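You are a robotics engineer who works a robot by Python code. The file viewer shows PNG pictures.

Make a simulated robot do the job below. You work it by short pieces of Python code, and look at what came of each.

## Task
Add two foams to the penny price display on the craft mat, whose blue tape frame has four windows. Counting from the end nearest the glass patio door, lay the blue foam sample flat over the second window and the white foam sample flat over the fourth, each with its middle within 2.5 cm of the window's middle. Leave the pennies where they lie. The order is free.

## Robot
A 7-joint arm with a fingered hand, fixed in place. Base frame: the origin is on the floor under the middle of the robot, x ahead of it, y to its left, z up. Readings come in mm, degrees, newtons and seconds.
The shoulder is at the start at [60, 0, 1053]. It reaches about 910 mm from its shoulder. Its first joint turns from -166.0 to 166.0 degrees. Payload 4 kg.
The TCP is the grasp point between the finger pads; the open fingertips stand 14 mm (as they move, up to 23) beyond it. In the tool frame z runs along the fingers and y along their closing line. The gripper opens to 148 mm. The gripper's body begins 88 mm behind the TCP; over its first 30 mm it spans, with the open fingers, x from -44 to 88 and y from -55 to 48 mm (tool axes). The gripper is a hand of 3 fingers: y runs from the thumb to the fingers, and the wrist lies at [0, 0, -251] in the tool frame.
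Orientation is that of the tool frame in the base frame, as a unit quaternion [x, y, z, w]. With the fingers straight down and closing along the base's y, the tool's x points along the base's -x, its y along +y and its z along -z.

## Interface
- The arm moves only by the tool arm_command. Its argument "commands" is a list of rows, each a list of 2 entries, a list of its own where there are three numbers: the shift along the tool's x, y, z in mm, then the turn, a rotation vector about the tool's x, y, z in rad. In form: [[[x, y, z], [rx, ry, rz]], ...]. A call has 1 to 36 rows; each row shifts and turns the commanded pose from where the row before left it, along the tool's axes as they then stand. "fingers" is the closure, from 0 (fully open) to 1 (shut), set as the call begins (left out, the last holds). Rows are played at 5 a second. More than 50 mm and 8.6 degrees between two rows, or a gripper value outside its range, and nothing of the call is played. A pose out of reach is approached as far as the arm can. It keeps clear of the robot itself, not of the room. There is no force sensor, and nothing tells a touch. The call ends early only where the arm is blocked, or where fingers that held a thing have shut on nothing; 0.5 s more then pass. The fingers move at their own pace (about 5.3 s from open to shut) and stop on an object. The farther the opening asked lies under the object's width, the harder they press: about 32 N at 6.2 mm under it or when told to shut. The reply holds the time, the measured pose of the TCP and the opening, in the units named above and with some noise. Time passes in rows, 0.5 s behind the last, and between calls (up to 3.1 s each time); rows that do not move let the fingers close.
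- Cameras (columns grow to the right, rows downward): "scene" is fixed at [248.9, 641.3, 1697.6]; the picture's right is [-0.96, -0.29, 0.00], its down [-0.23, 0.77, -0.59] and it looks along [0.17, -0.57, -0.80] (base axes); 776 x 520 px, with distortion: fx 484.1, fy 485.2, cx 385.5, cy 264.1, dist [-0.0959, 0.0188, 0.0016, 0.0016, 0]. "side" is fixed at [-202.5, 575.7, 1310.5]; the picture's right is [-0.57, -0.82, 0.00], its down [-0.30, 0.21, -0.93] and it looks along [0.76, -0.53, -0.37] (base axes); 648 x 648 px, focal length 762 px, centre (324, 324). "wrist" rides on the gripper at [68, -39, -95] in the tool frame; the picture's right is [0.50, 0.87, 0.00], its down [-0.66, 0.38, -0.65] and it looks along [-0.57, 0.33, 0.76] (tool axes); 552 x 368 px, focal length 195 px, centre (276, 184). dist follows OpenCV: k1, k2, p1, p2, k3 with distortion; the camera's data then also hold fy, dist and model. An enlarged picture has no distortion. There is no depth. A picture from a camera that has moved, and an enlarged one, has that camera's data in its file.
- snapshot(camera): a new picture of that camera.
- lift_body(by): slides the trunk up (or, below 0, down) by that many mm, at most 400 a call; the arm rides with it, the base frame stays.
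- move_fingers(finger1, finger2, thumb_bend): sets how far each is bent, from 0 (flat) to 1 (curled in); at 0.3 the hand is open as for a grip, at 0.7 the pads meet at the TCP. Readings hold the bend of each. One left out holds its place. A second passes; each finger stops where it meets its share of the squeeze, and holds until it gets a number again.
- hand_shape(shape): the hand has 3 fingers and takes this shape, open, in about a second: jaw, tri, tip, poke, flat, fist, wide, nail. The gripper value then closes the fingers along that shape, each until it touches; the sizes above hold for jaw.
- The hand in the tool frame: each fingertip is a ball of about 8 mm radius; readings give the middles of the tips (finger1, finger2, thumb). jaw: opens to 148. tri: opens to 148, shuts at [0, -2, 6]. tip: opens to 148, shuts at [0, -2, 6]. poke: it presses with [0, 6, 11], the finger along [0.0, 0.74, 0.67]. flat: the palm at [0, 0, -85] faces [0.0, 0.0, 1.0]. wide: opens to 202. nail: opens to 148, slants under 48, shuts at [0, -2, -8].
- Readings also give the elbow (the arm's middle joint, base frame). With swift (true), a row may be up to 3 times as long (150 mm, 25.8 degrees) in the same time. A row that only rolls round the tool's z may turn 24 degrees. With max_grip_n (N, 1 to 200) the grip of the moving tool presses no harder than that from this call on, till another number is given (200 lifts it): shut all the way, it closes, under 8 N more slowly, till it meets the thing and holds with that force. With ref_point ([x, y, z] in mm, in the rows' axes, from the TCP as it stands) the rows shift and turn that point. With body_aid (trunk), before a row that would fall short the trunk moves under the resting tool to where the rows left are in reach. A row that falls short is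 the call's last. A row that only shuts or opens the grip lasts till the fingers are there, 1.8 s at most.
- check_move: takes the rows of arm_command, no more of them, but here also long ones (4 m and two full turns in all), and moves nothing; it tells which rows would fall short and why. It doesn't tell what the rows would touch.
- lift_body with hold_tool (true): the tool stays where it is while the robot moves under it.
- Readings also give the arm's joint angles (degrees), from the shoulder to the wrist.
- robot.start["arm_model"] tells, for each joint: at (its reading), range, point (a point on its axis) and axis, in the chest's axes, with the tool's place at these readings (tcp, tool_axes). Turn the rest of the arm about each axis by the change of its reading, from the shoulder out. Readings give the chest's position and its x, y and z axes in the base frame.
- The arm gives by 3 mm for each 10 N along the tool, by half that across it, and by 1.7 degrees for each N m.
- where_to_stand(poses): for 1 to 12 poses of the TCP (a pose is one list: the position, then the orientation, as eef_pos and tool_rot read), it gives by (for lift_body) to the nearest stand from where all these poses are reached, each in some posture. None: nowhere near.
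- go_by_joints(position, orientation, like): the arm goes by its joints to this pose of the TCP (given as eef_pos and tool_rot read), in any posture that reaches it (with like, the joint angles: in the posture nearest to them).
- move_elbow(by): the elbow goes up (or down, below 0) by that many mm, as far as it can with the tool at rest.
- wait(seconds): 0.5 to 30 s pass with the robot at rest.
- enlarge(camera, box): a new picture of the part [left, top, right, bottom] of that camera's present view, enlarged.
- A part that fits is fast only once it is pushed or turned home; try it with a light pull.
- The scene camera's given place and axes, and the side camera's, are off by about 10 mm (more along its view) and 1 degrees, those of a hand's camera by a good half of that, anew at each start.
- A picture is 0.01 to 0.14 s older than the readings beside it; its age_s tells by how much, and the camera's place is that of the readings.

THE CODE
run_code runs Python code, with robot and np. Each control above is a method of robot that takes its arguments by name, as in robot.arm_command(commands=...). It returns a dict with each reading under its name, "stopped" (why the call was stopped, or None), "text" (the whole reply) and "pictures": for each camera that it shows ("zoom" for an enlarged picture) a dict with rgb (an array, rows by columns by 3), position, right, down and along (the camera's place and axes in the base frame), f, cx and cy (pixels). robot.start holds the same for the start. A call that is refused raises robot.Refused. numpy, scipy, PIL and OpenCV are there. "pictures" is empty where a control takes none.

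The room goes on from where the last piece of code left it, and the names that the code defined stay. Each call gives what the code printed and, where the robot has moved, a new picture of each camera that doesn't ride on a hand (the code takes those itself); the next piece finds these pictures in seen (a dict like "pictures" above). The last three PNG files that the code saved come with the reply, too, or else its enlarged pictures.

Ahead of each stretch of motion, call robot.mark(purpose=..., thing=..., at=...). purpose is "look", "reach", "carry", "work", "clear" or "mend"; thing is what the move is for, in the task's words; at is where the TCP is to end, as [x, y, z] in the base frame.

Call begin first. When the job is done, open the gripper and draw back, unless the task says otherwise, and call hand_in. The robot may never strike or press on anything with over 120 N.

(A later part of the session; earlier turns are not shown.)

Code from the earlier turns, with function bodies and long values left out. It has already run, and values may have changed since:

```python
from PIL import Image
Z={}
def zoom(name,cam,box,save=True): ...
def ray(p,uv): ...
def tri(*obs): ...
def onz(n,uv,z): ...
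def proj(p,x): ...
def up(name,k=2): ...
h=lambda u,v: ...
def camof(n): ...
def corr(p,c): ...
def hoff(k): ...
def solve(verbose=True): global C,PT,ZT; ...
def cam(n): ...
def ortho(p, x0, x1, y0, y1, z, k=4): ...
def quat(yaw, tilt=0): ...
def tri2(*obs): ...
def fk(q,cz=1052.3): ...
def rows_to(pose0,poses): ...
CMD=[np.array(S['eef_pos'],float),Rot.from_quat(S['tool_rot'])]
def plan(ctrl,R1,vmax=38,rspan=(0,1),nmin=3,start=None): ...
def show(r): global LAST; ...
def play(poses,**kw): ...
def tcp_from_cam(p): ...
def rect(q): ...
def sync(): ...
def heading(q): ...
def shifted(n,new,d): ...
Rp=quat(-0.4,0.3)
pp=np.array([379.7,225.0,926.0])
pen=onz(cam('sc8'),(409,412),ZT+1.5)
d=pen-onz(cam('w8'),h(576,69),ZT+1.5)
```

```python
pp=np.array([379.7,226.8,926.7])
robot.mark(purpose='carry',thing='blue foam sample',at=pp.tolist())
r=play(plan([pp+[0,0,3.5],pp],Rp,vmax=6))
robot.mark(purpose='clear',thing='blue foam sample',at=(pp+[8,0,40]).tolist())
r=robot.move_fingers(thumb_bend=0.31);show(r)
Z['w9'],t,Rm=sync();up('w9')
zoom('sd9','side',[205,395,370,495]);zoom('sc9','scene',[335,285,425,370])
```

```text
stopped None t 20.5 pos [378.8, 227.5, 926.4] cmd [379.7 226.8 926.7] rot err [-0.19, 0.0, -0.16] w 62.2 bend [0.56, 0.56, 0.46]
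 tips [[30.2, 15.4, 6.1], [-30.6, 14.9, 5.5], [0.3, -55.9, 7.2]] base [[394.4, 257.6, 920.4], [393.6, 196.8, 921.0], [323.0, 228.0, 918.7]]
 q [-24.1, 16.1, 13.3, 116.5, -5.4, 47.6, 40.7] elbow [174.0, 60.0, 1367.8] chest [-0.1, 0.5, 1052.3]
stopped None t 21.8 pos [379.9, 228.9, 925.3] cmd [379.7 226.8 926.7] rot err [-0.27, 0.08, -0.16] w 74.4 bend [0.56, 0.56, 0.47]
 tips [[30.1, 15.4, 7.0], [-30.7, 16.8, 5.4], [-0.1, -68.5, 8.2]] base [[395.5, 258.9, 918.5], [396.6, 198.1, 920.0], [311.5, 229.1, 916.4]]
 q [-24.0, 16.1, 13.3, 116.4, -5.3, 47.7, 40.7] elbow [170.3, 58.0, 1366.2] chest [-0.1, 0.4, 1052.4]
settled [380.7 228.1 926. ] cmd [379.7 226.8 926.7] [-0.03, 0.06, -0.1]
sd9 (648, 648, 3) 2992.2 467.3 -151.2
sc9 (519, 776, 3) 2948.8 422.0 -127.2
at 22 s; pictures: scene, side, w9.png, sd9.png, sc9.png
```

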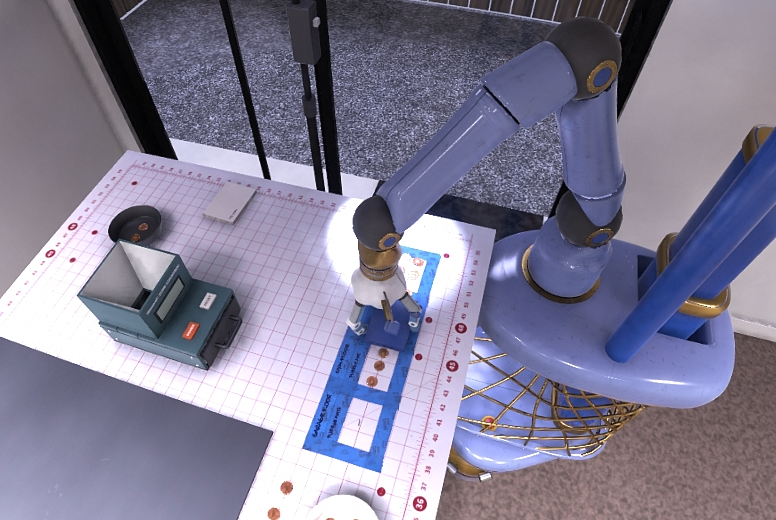

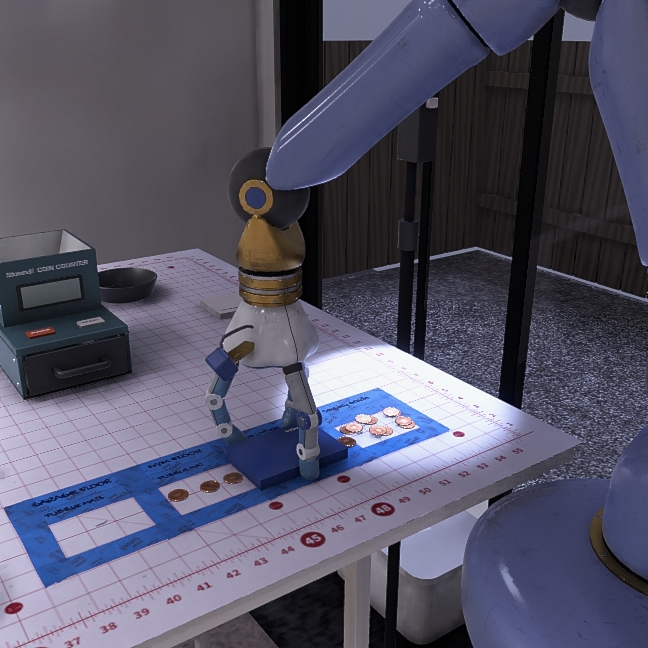

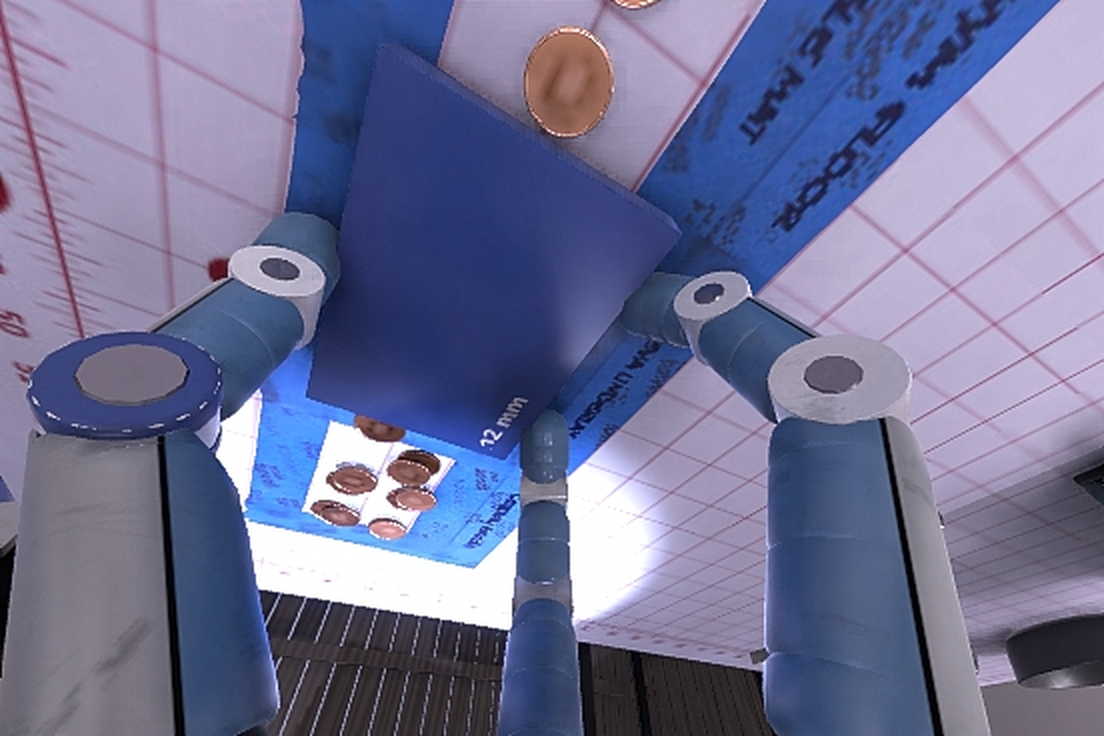

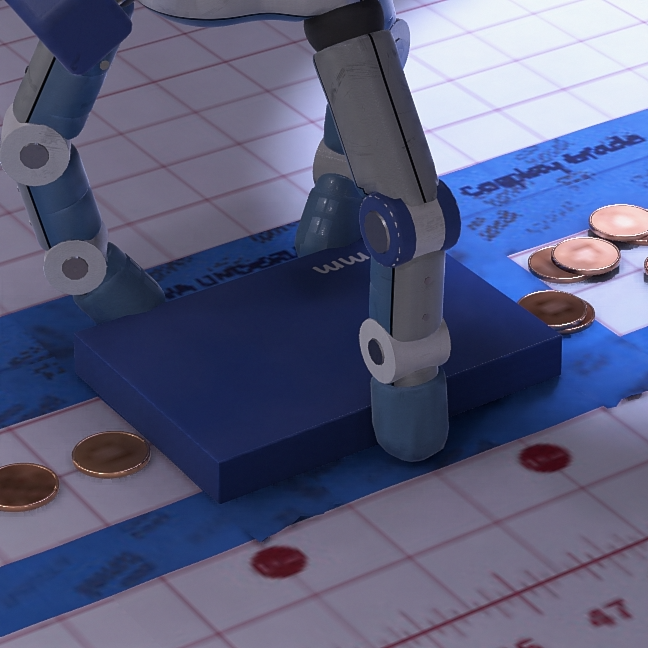

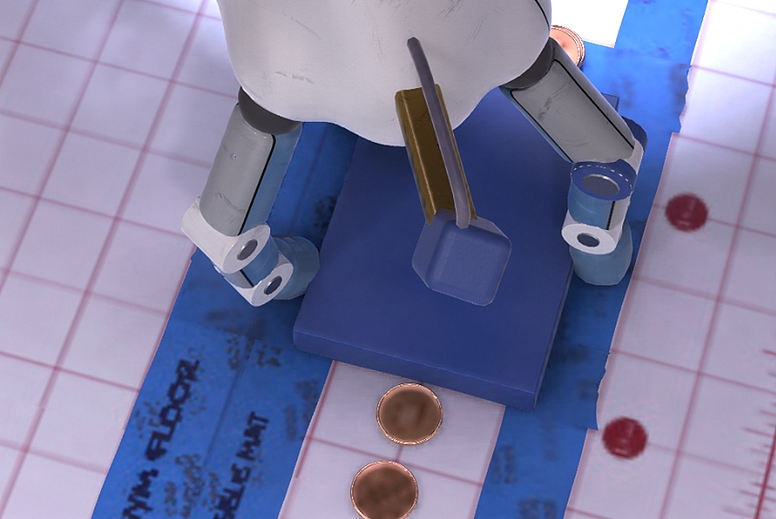

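```python
print(onz(cam('sc9'),(296,349),ZT),onz(cam('sc9'),(535,411),ZT))
pp=pp+[0,-1.5,2]
r=play([(pp,Rp)]*4)
Z['w10'],t,Rm=sync();up('w10')
zoom('sd10','side',[205,395,370,495]);zoom('sc10','scene',[335,285,425,370])
```

```text
[389.2 279.3 910.7] [317.6 278.3 910.7]
stopped None t 23.1 pos [377.9, 225.5, 928.5] cmd [379.7 225.3 928.7] rot err [-0.19, 0.0, -0.16] w 90.3 bend [0.56, 0.56, 0.32]
 tips [[29.5, 17.7, 6.4], [-30.7, 16.8, 5.4], [0.1, -84.4, 4.5]] base [[395.8, 254.9, 922.3], [394.6, 194.7, 923.2], [293.5, 226.0, 923.3]]
 q [-23.9, 15.5, 13.3, 116.7, -5.2, 47.8, 40.4] elbow [169.4, 59.9, 1367.1] chest [-0.2, 0.4, 1052.3]
settled [378.6 226.8 929. ] cmd [379.7 225.3 928.7] [-0.08, -0.1, -0.07]
sd10 (648, 648, 3) 2992.2 467.3 -151.2
sc10 (519, 776, 3) 2948.8 422.0 -127.2
at 23 s; pictures: scene, side, w10.png, sd10.png, sc10.png
```

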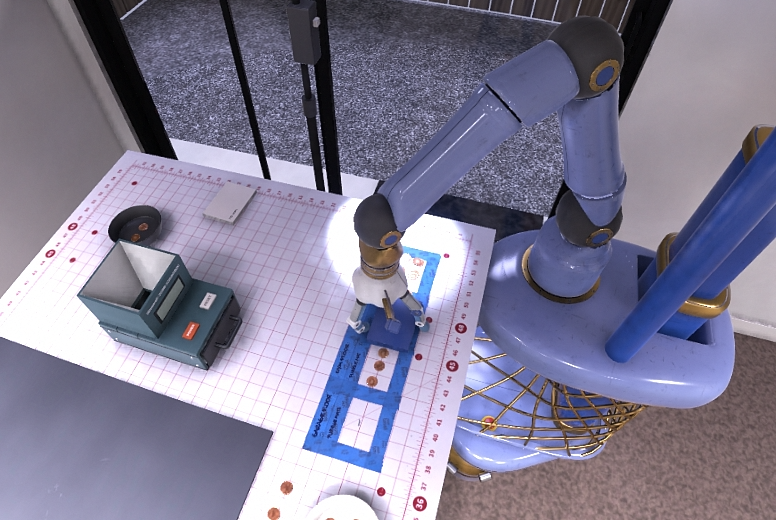

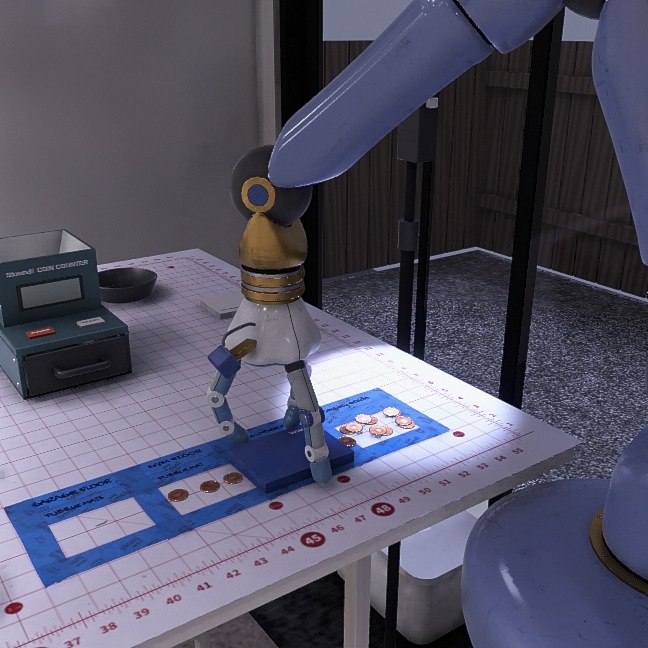

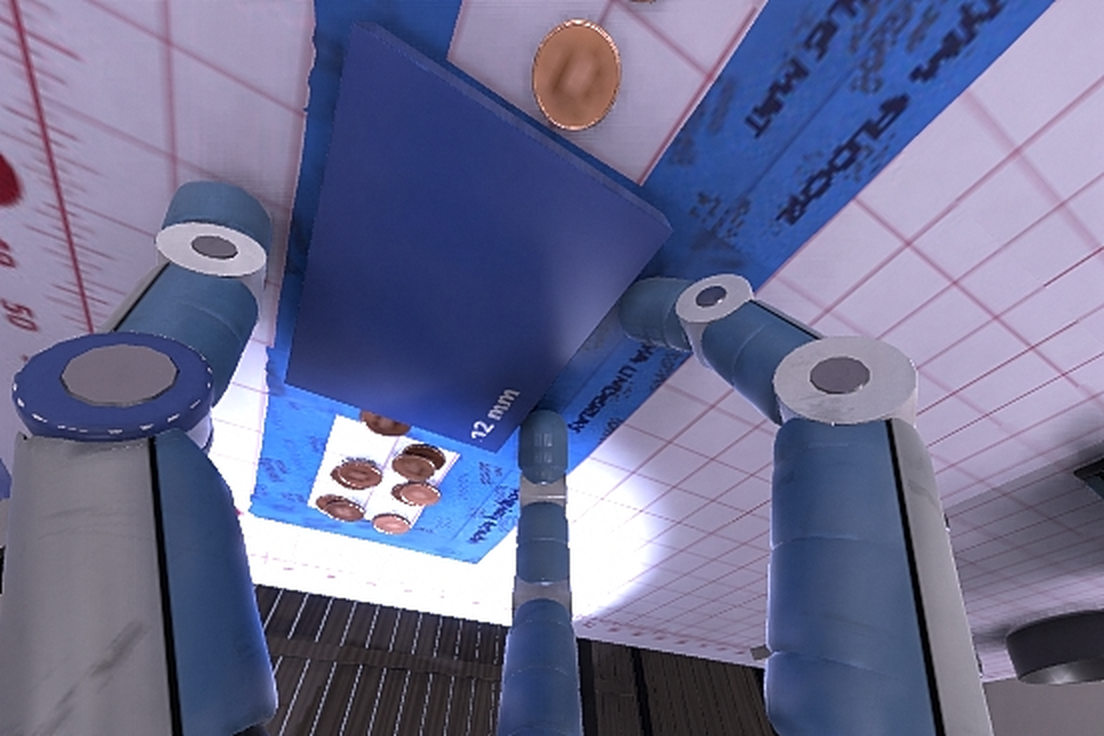

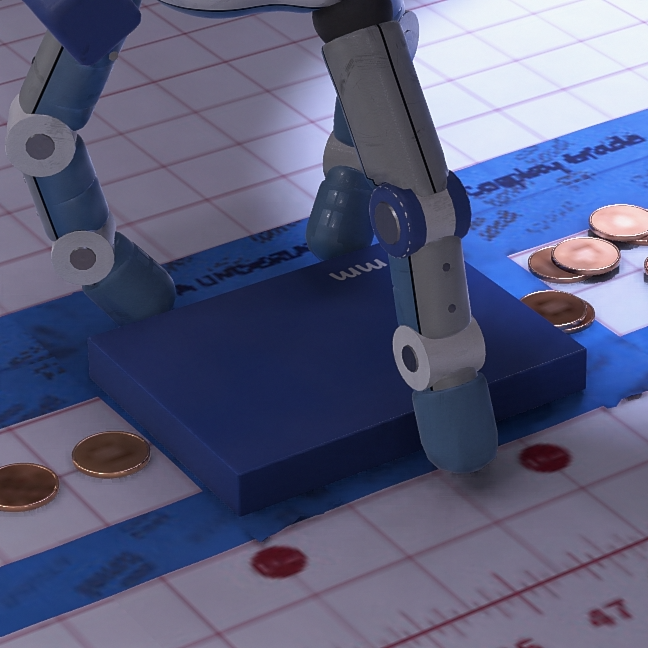

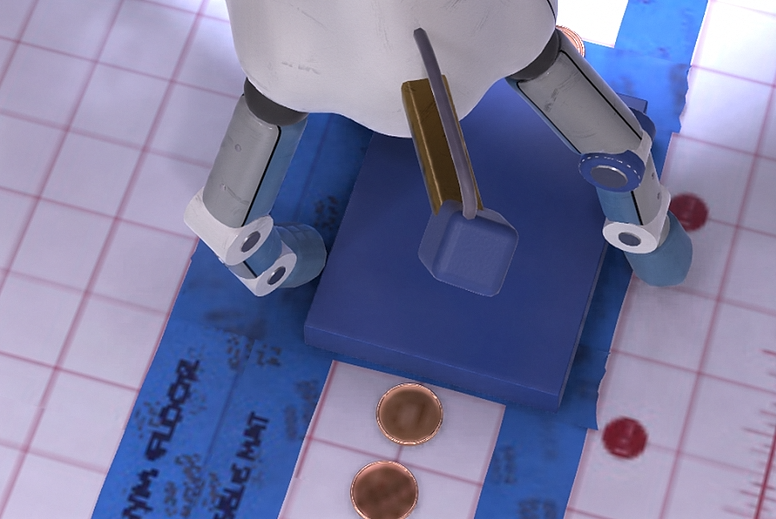

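```python
print([onz(cam('sd10'),uv,ZT+12) for uv in [(88,339),(239,475),(585,349)]])
def knuck(wn,wuv,sn,suv,f):
    x,e=tri2((wn,h(*wuv)),(sn,suv));t,Rm=tcp_from_cam(Z[wn]);l=Rm.inv().apply(x-t)
    d=np.array([0,-1.]) if f=='t' else np.array([.866,.5])
    return np.array([l[:2]@d,l[2]]),round(float(np.cross(np.r_[d,0],np.r_[l[:2],0])[2]),1)
D=[('jaw t','w1','sd1','t',(135,374),(460,197),(193,240),(497,292),(82.5,5.6)),
('jaw f','w1','sd1','f',(927,374),(120,205),(873,240),(90,306),(81.7,6.2)),
('.31 t','w10','sd10','t',(120,374),(387,221),(213,246),(409,358),(84.4,4.5)),
('.362 t','w5','sd5','t',(84,376),(495,152),(237,259),(499,266),(75.2,5.8)),
('.44 t','w8','sd8','t',(127,374),(387,212),(310,286),(372,317),(55.9,7.2)),
('.57 f','w5','sd5','f',(836,374),(112,178),(711,293),(143,284),(34.5,6.8)),
('.57 f','w10','sd10','f',(839,375),(40,146),(711,295),(82,258),(34.4,6.4))]
for nm,wn,sn,f,a1,b1,a2,b2,tip in D:
    m,l1=knuck(wn,a1,sn,b1,f);d_,l2=knuck(wn,a2,sn,b2,f);tip=np.array(tip)
    an=lambda v:round(float(np.degrees(np.arctan2(-v[0],v[1]))),1)
    print(nm,m,l1,d_,l2,'L',np.linalg.norm(d_-m).round(1),np.linalg.norm(tip-d_).round(1),'ang',an(d_-m),an(tip-d_))
for x,t in ((733,6),(733,7),(728,7),(728,9),(720,12)):
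    r=robot.check_move(commands=rows_to(tuple(CMD),[([400,220,975],Rp),([x-12,50,955],quat(-3.5,t)),([x,50,920],quat(-3.5,t))]))
    print(x,t,r['text'].split('\n')[0])
```

```text
[array([386.1, 277.7, 922.7]), array([311.4, 278.1, 922.7]), array([310.8, 177.3, 922.7])]
jaw t [ 67.1 -48.3] 7.9 [ 79.5 -16.2] 6.0 L 34.4 22.0 ang -21.3 -7.8
jaw f [ 64.6 -46.8] -6.5 [ 76.4 -14.5] -6.4 L 34.4 21.3 ang -20.1 -14.4
.31 t [ 68.1 -50. ] 9.0 [ 76.4 -17. ] 7.7 L 34.1 22.9 ang -14.2 -20.3
.362 t [ 70.8 -51.4] 7.4 [ 72.1 -17.7] 6.2 L 33.8 23.7 ang -2.2 -7.5
.44 t [ 67.8 -49.3] 8.7 [ 59.7 -16.6] 7.4 L 33.7 24.1 ang 13.8 9.2
.57 f [ 55.1 -43.6] -7.9 [ 46.4 -10.5] -7.5 L 34.3 21.0 ang 14.7 34.5
.57 f [ 58.1 -38.7] -0.9 [47.6 -9.8] -6.7 L 30.8 20.9 ang 20.0 39.1
733 6 every row is in reach
733 7 every row is in reach
728 7 every row is in reach
728 9 every row is in reach
720 12 every row is in reach
at 23 s; pictures: scene, side
```

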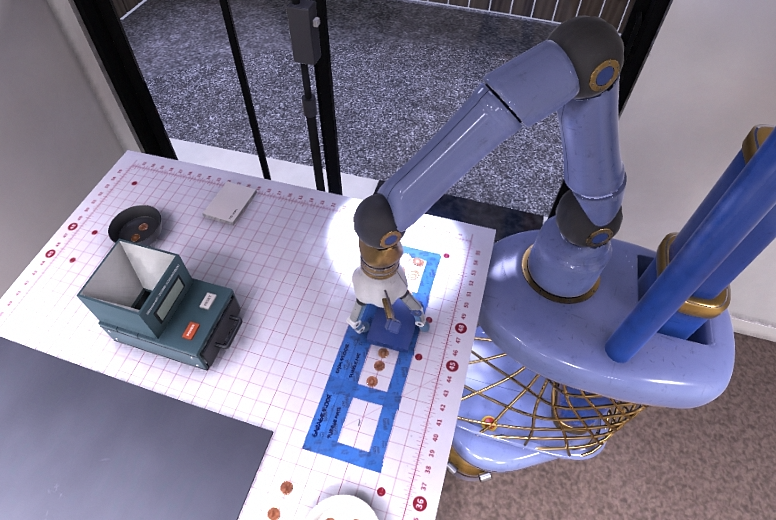

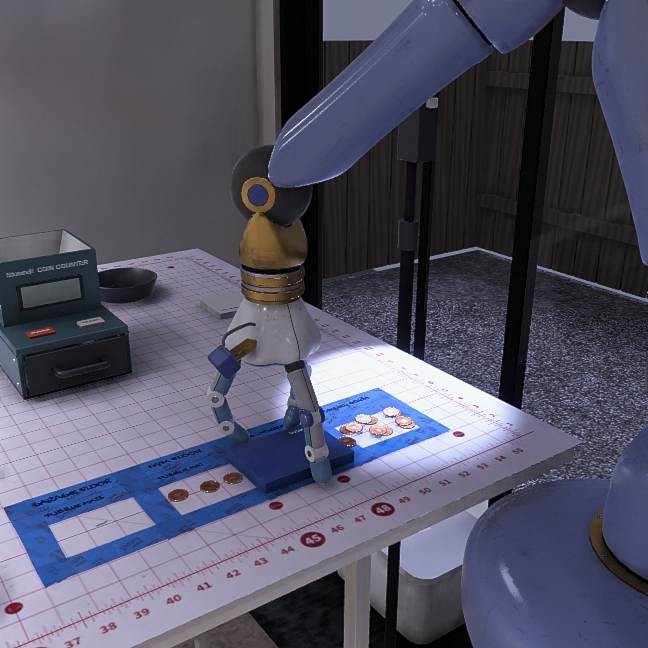

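```python
up_=pp+[14,-3,42]
robot.mark(purpose='clear',thing='blue foam sample',at=up_.tolist())
r=play(plan([pp+[4,0,22],up_],Rp,vmax=18),max_grip_n=5)
Rw=quat(-3.5,8);gw=np.array([728,51,923.])
robot.mark(purpose='reach',thing='white foam sample',at=gw.tolist())
r=robot.move_fingers(finger1=0.35,finger2=0.35,thumb_bend=0.75);show(r)
pl=plan([[650,70,990],gw+[-12,1,35]],Rw,vmax=29)
ck=robot.check_move(commands=rows_to(tuple(CMD),pl));print(len(pl),ck['text'])
if 'every row' in ck['text']:
    r=play(pl)
    Z['w11'],t,Rm=sync();up('w11')
    zoom('sd11','side',[180,230,330,340]);zoom('sc11','scene',[180,150,300,245])
```

```text
stopped None t 24.3 pos [392.9, 223.4, 969.3] cmd [393.7 222.3 970.7] rot err [-0.35, 0.16, -0.24] w 93.3 bend [0.56, 0.56, 0.3]
 tips [[29.5, 17.7, 6.4], [-30.7, 16.8, 5.4], [-0.1, -87.1, 4.7]] base [[410.8, 252.9, 963.2], [409.7, 192.7, 964.0], [305.9, 223.6, 963.6]]
 q [-22.3, 13.0, 13.1, 111.5, -3.9, 55.4, 37.5] elbow [158.7, 49.5, 1373.2] chest [-0.2, 0.4, 1052.3]
stopped None t 25.5 pos [392.9, 223.4, 969.1] cmd [393.7 222.3 970.7] rot err [-0.19, 0.0, -0.16] w 82.5 bend [0.49, 0.48, 0.54]
 tips [[39.7, 23.3, 7.4], [-40.9, 24.7, 8.1], [0.0, -66.7, 11.2]] base [[416.4, 263.0, 961.9], [417.5, 182.4, 961.2], [326.3, 223.7, 957.3]]
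 q [-22.3, 13.0, 13.1, 111.5, -3.9, 55.4, 37.5] elbow [158.7, 49.5, 1373.2] chest [-0.2, 0.4, 1052.3]
20 every row is in reach
fingertips at the last pose, as now bent (base frame): [[741.0, 91.0, 954.0], [737.0, 10.0, 952.0], [651.0, 57.0, 937.0]]
stopped None t 29.9 pos [716.8, 52.8, 955.4] cmd [716.  52. 958.] rot err [0.38, 0.23, 0.09] w 57.6 bend [0.35, 0.35, 0.74]
 tips [[62.8, 35.4, 5.8], [-63.2, 36.2, 6.1], [0.1, -0.1, 1.0]] base [[756.5, 113.3, 954.6], [749.5, -12.5, 953.9], [716.8, 52.9, 954.4]]
 q [-2.4, 56.0, 6.9, 41.6, -7.0, 75.1, 10.8] elbow [356.5, 16.4, 1212.0] chest [0.1, 0.4, 1052.2]
settled [717.5  53.2 957.9] cmd [716.  52. 958.] [0.57, 0.17, -0.01]
sd11 (648, 648, 3) 3291.4 622.1 492.5
sc11 (519, 776, 3) 2573.1 1176.6 621.3
at 30 s; pictures: scene, side, w11.png, sd11.png, sc11.png
```

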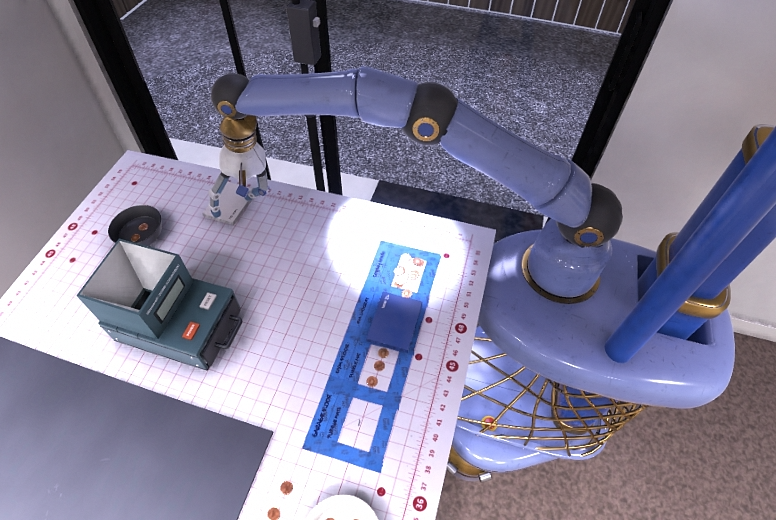

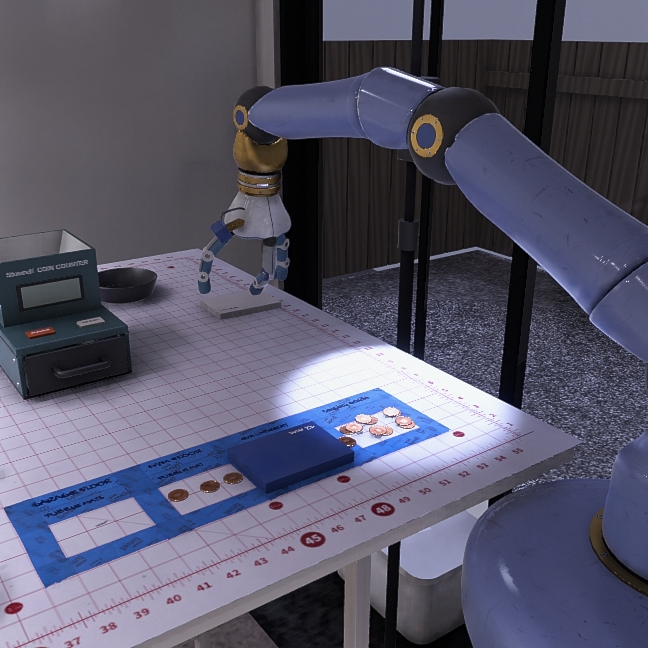

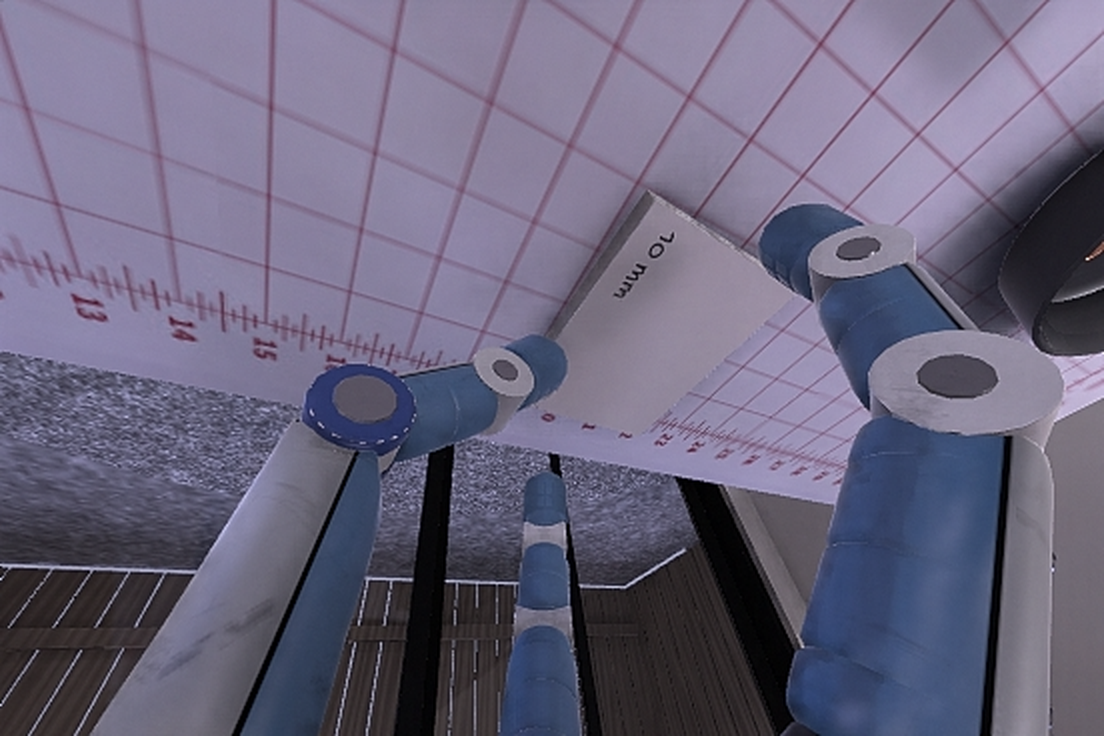

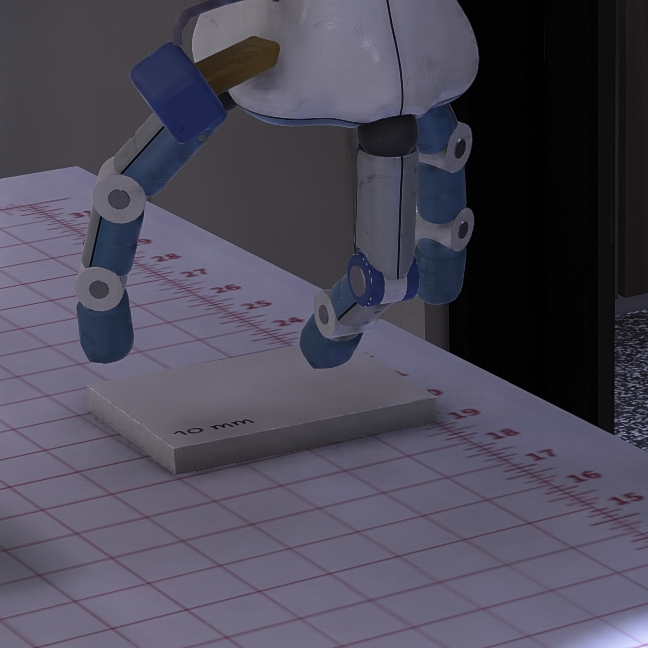

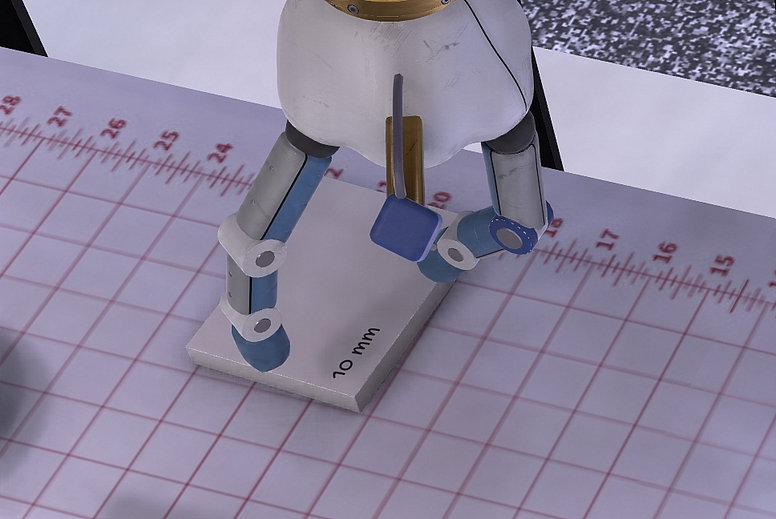

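```python
print('wrist',onz(cam('w11'),h(654,198),ZT+10),onz(cam('w11'),h(643,434),ZT+10),onz(cam('w11'),h(648,189),ZT))
print('tri w4',tri2(('sd11',(174,449)),('sc11',(356,397))),tri2(('sd11',(174,449)),('sc11',(356,397)),('w11',h(654,198))))
print('tri w1',tri2(('sd11',(86,385)),('sc11',(186,348))),'w3',onz(cam('sd11'),(436,396),ZT+10))
print([PT[k] for k in('w1','w2','w3','w4')])
print('f1',tri2(('sd11',(105,340)),('sc11',(267,351))),'th',tri2(('sd11',(322,345)),('sc11',(435,263))))
print(t+Rm.apply(LAST['fingertips']))
Image.fromarray(np.hstack([ortho(cam(n),620,850,-30,170,ZT,3) for n in('w11','sc11')])).save('o1.png')
```

```text
wrist [735.6  99.1 920.7] [808.5  -5.2 920.7] [737.1  98.9 910.7]
tri w4 (array([738.7, 100.5, 919.7]), [0.1, 0.1]) (array([737.8, 100. , 919.6]), [0.8, 1.1, 1.9])
tri w1 (array([815.1,  96.1, 919.6]), [0.5, 0.5]) w3 [731.9  -0.4 920.7]
[array([813.4,  97.2, 920.7]), array([805.8,  -4.3, 920.7]), array([731.4,  -0.4, 920.7]), array([737.7, 101. , 920.7])]
f1 (array([758. , 114.8, 956.1]), [0.3, 0.3]) th (array([719.6,  52.7, 953.1]), [0.4, 0.4])
[[757.1 113.7 956.9]
 [750.3 -12.1 956.4]
 [717.6  53.3 956.9]]
at 30 s; pictures: o1.png
```

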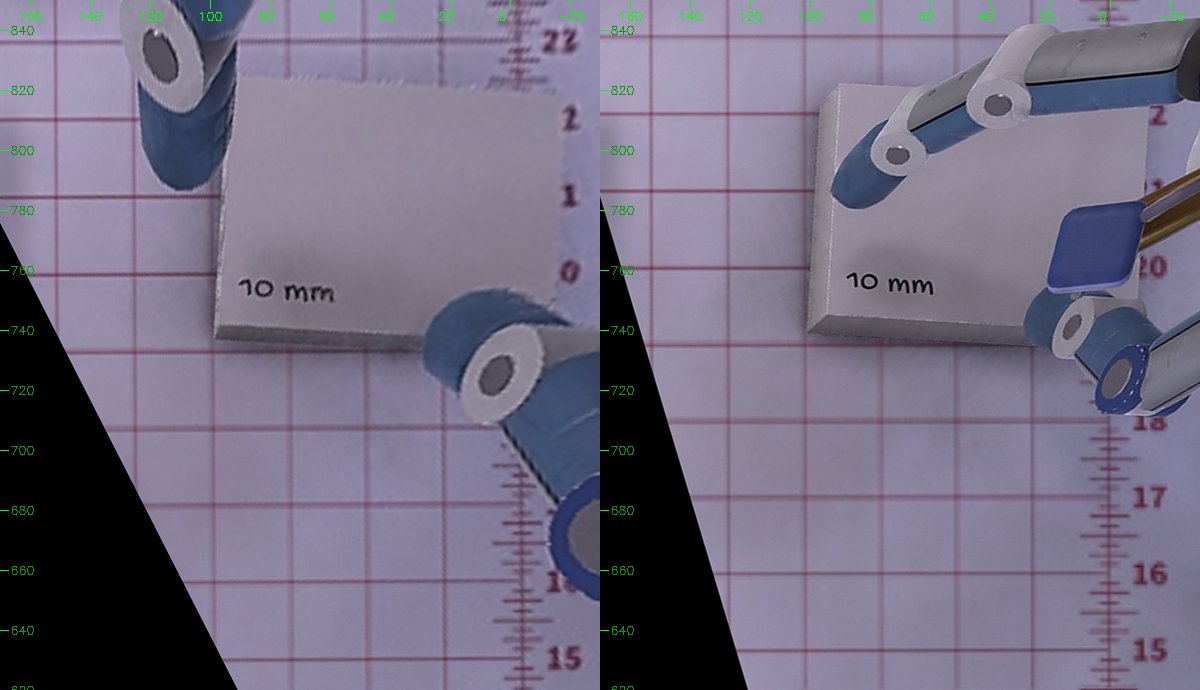

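```python
Rw=quat(-3.5,8.3);gw=np.array([722.5,48.4,919.7])
robot.mark(purpose='reach',thing='white foam sample',at=gw.tolist())
r=play(plan([gw+[-4,0.3,22],gw+[-3,0.2,3],gw],Rw,vmax=10))
Z['w12'],t,Rm=sync();up('w12')
zoom('sd12','side',[180,240,320,340]);zoom('sc12','scene',[185,160,295,245])
```

```text
stopped None t 31.5 pos [722.2, 49.2, 919.6] cmd [722.5  48.4 919.7] rot err [0.19, 0.24, 0.09] w 56.9 bend [0.35, 0.35, 0.75]
 tips [[62.8, 35.4, 5.8], [-63.2, 36.2, 6.1], [-0.5, 1.1, 1.3]] base [[761.9, 109.7, 919.1], [754.9, -16.2, 918.4], [723.4, 48.6, 918.5]]
 q [-2.0, 58.0, 6.7, 44.5, -7.0, 69.7, 10.7] elbow [363.4, 15.0, 1198.5] chest [-0.4, 0.4, 1052.2]
settled [722.2  51.2 919.1] cmd [722.5  48.4 919.7] [0.29, 0.31, 0.02]
sd12 (648, 648, 3) 3526.5 666.5 481.4
sc12 (519, 776, 3) 2879.3 1269.2 633.4
at 31 s; pictures: scene, side, w12.png, sd12.png, sc12.png
```

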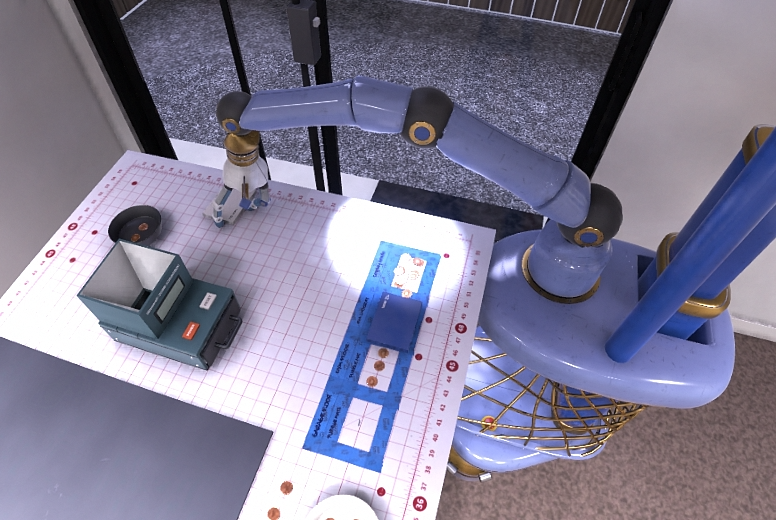

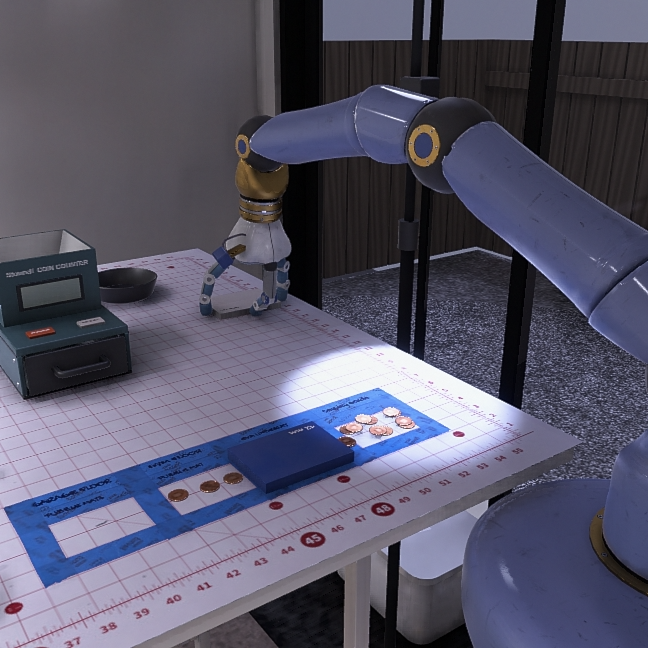

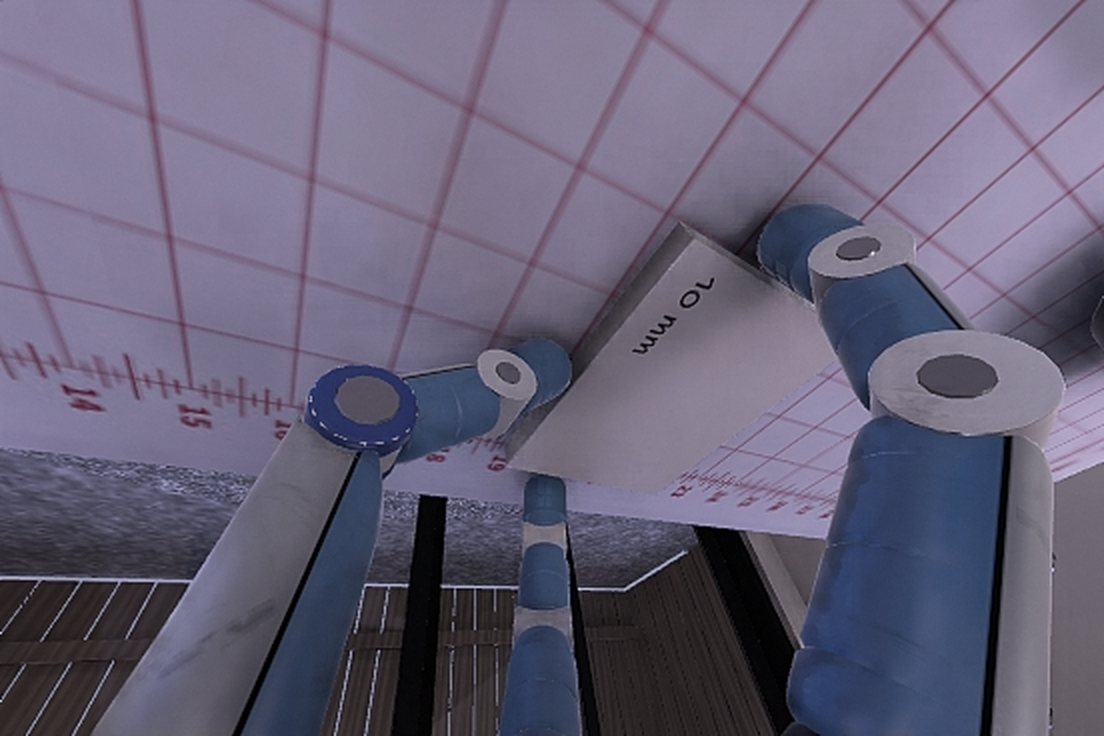

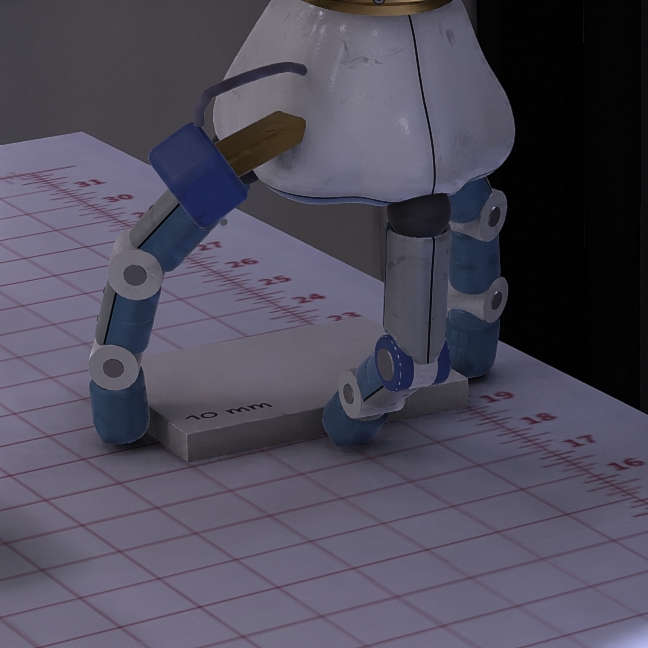

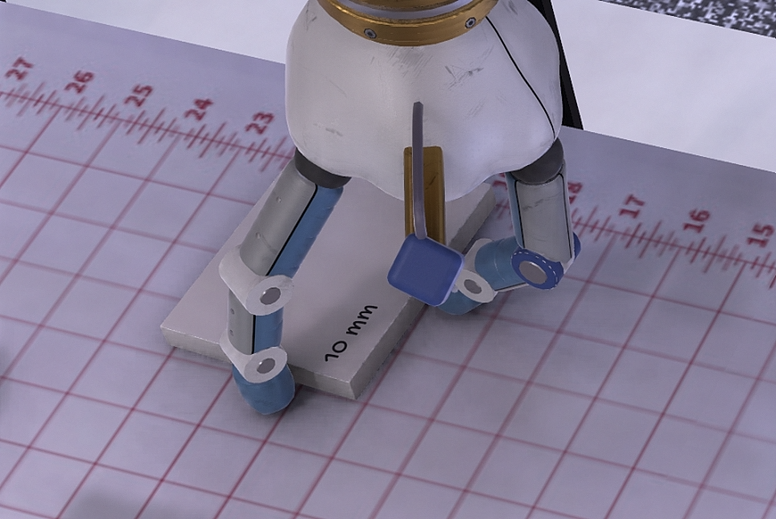

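```python
r=robot.move_fingers(finger1=0.42,finger2=0.42);show(r)
Z['w13'],t,Rm=sync();up('w13')
zoom('sd13','side',[180,240,320,340]);zoom('sc13','scene',[185,160,295,245])
```

```text
stopped None t 32.5 pos [722.4, 49.4, 920.9] cmd [722.5  48.4 919.7] rot err [-0.05, 0.17, 0.09] w 50.6 bend [0.39, 0.37, 0.75]
 tips [[56.8, 33.6, 6.2], [-59.3, 33.6, 6.3], [-0.4, -0.2, -0.3]] base [[760.0, 104.0, 919.8], [752.8, -11.9, 919.4], [722.1, 49.0, 921.2]]
 q [-2.2, 57.7, 6.6, 44.7, -7.2, 69.5, 10.8] elbow [362.1, 15.6, 1201.5] chest [-0.2, 0.4, 1052.2]
settled [723.   50.2 920.1] cmd [722.5  48.4 919.7] [0.11, 0.07, -0.01]
sd13 (648, 648, 3) 3526.5 666.5 481.4
sc13 (519, 776, 3) 2879.3 1269.2 633.4
at 33 s; pictures: scene, side, w13.png, sd13.png, sc13.png
```

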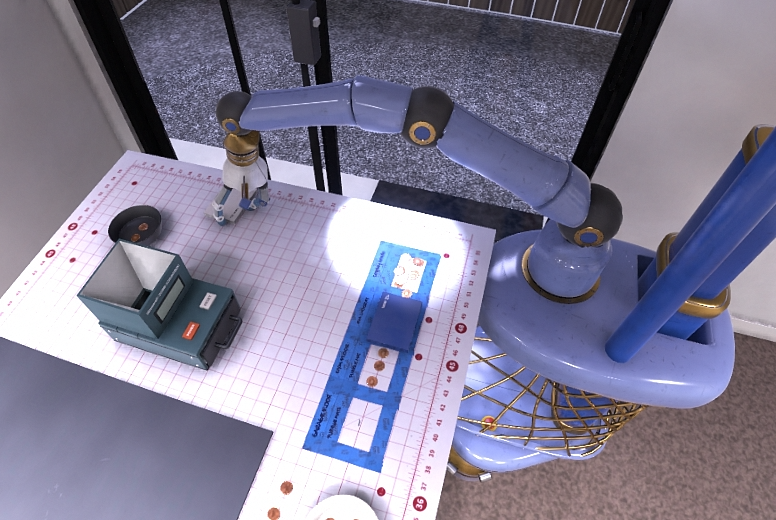

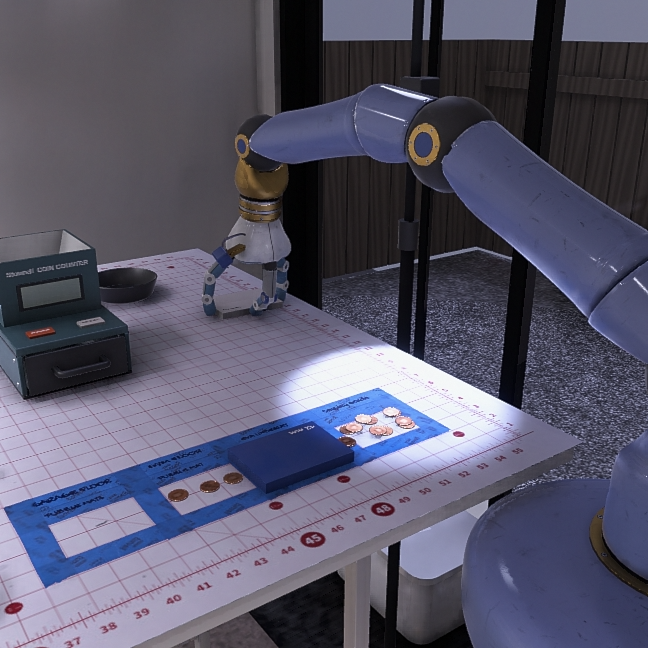

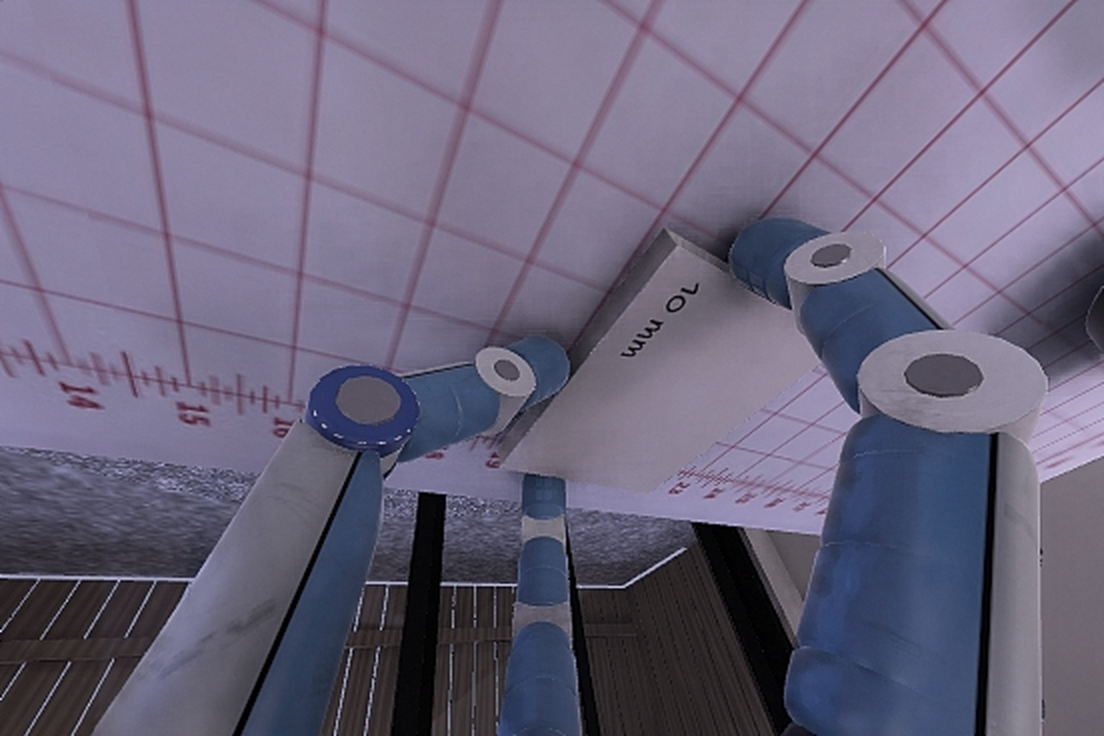

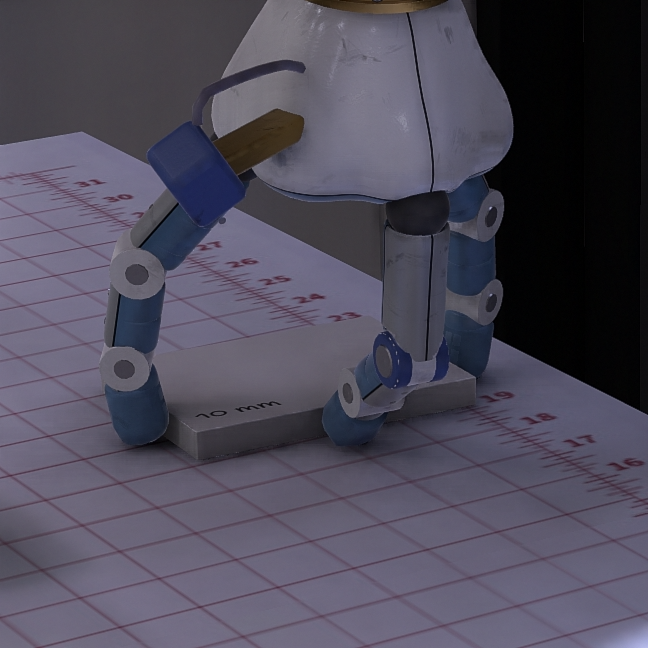

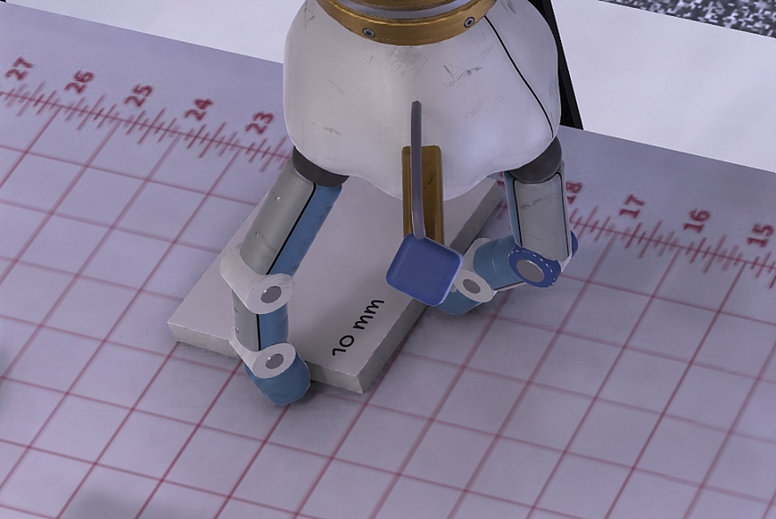

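```python
robot.mark(purpose='carry',thing='white foam sample',at=[305,428,921])
r=play([(gw,Rw)]*4+plan([gw+[-2,0,18],gw+[-22,3,32]],Rw,vmax=13))
Z['w14'],t,Rm=sync();up('w14')
zoom('sd14','side',[180,235,320,340]);zoom('sc14','scene',[185,160,295,245])
```

```text
stopped None t 34.7 pos [699.8, 52.3, 950.8] cmd [700.5  51.4 951.7] rot err [0.12, 0.32, 0.1] w 46.8 bend [0.41, 0.38, 0.75]
 tips [[54.2, 30.9, 6.5], [-57.7, 32.4, 8.5], [-0.4, -0.2, -0.3]] base [[734.6, 104.5, 949.1], [729.4, -7.3, 946.7], [699.5, 51.9, 951.1]]
 q [-2.0, 50.6, 6.8, 53.0, -6.8, 68.5, 11.4] elbow [343.7, 13.6, 1239.7] chest [-0.1, 0.4, 1052.2]
settled [701.4  52.1 950.3] cmd [700.5  51.4 951.7] [0.24, 0.34, 0.07]
sd14 (648, 648, 3) 3526.5 666.5 492.9
sc14 (519, 776, 3) 2879.3 1269.2 633.4
at 35 s; pictures: scene, side, w14.png, sd14.png, sc14.png
```

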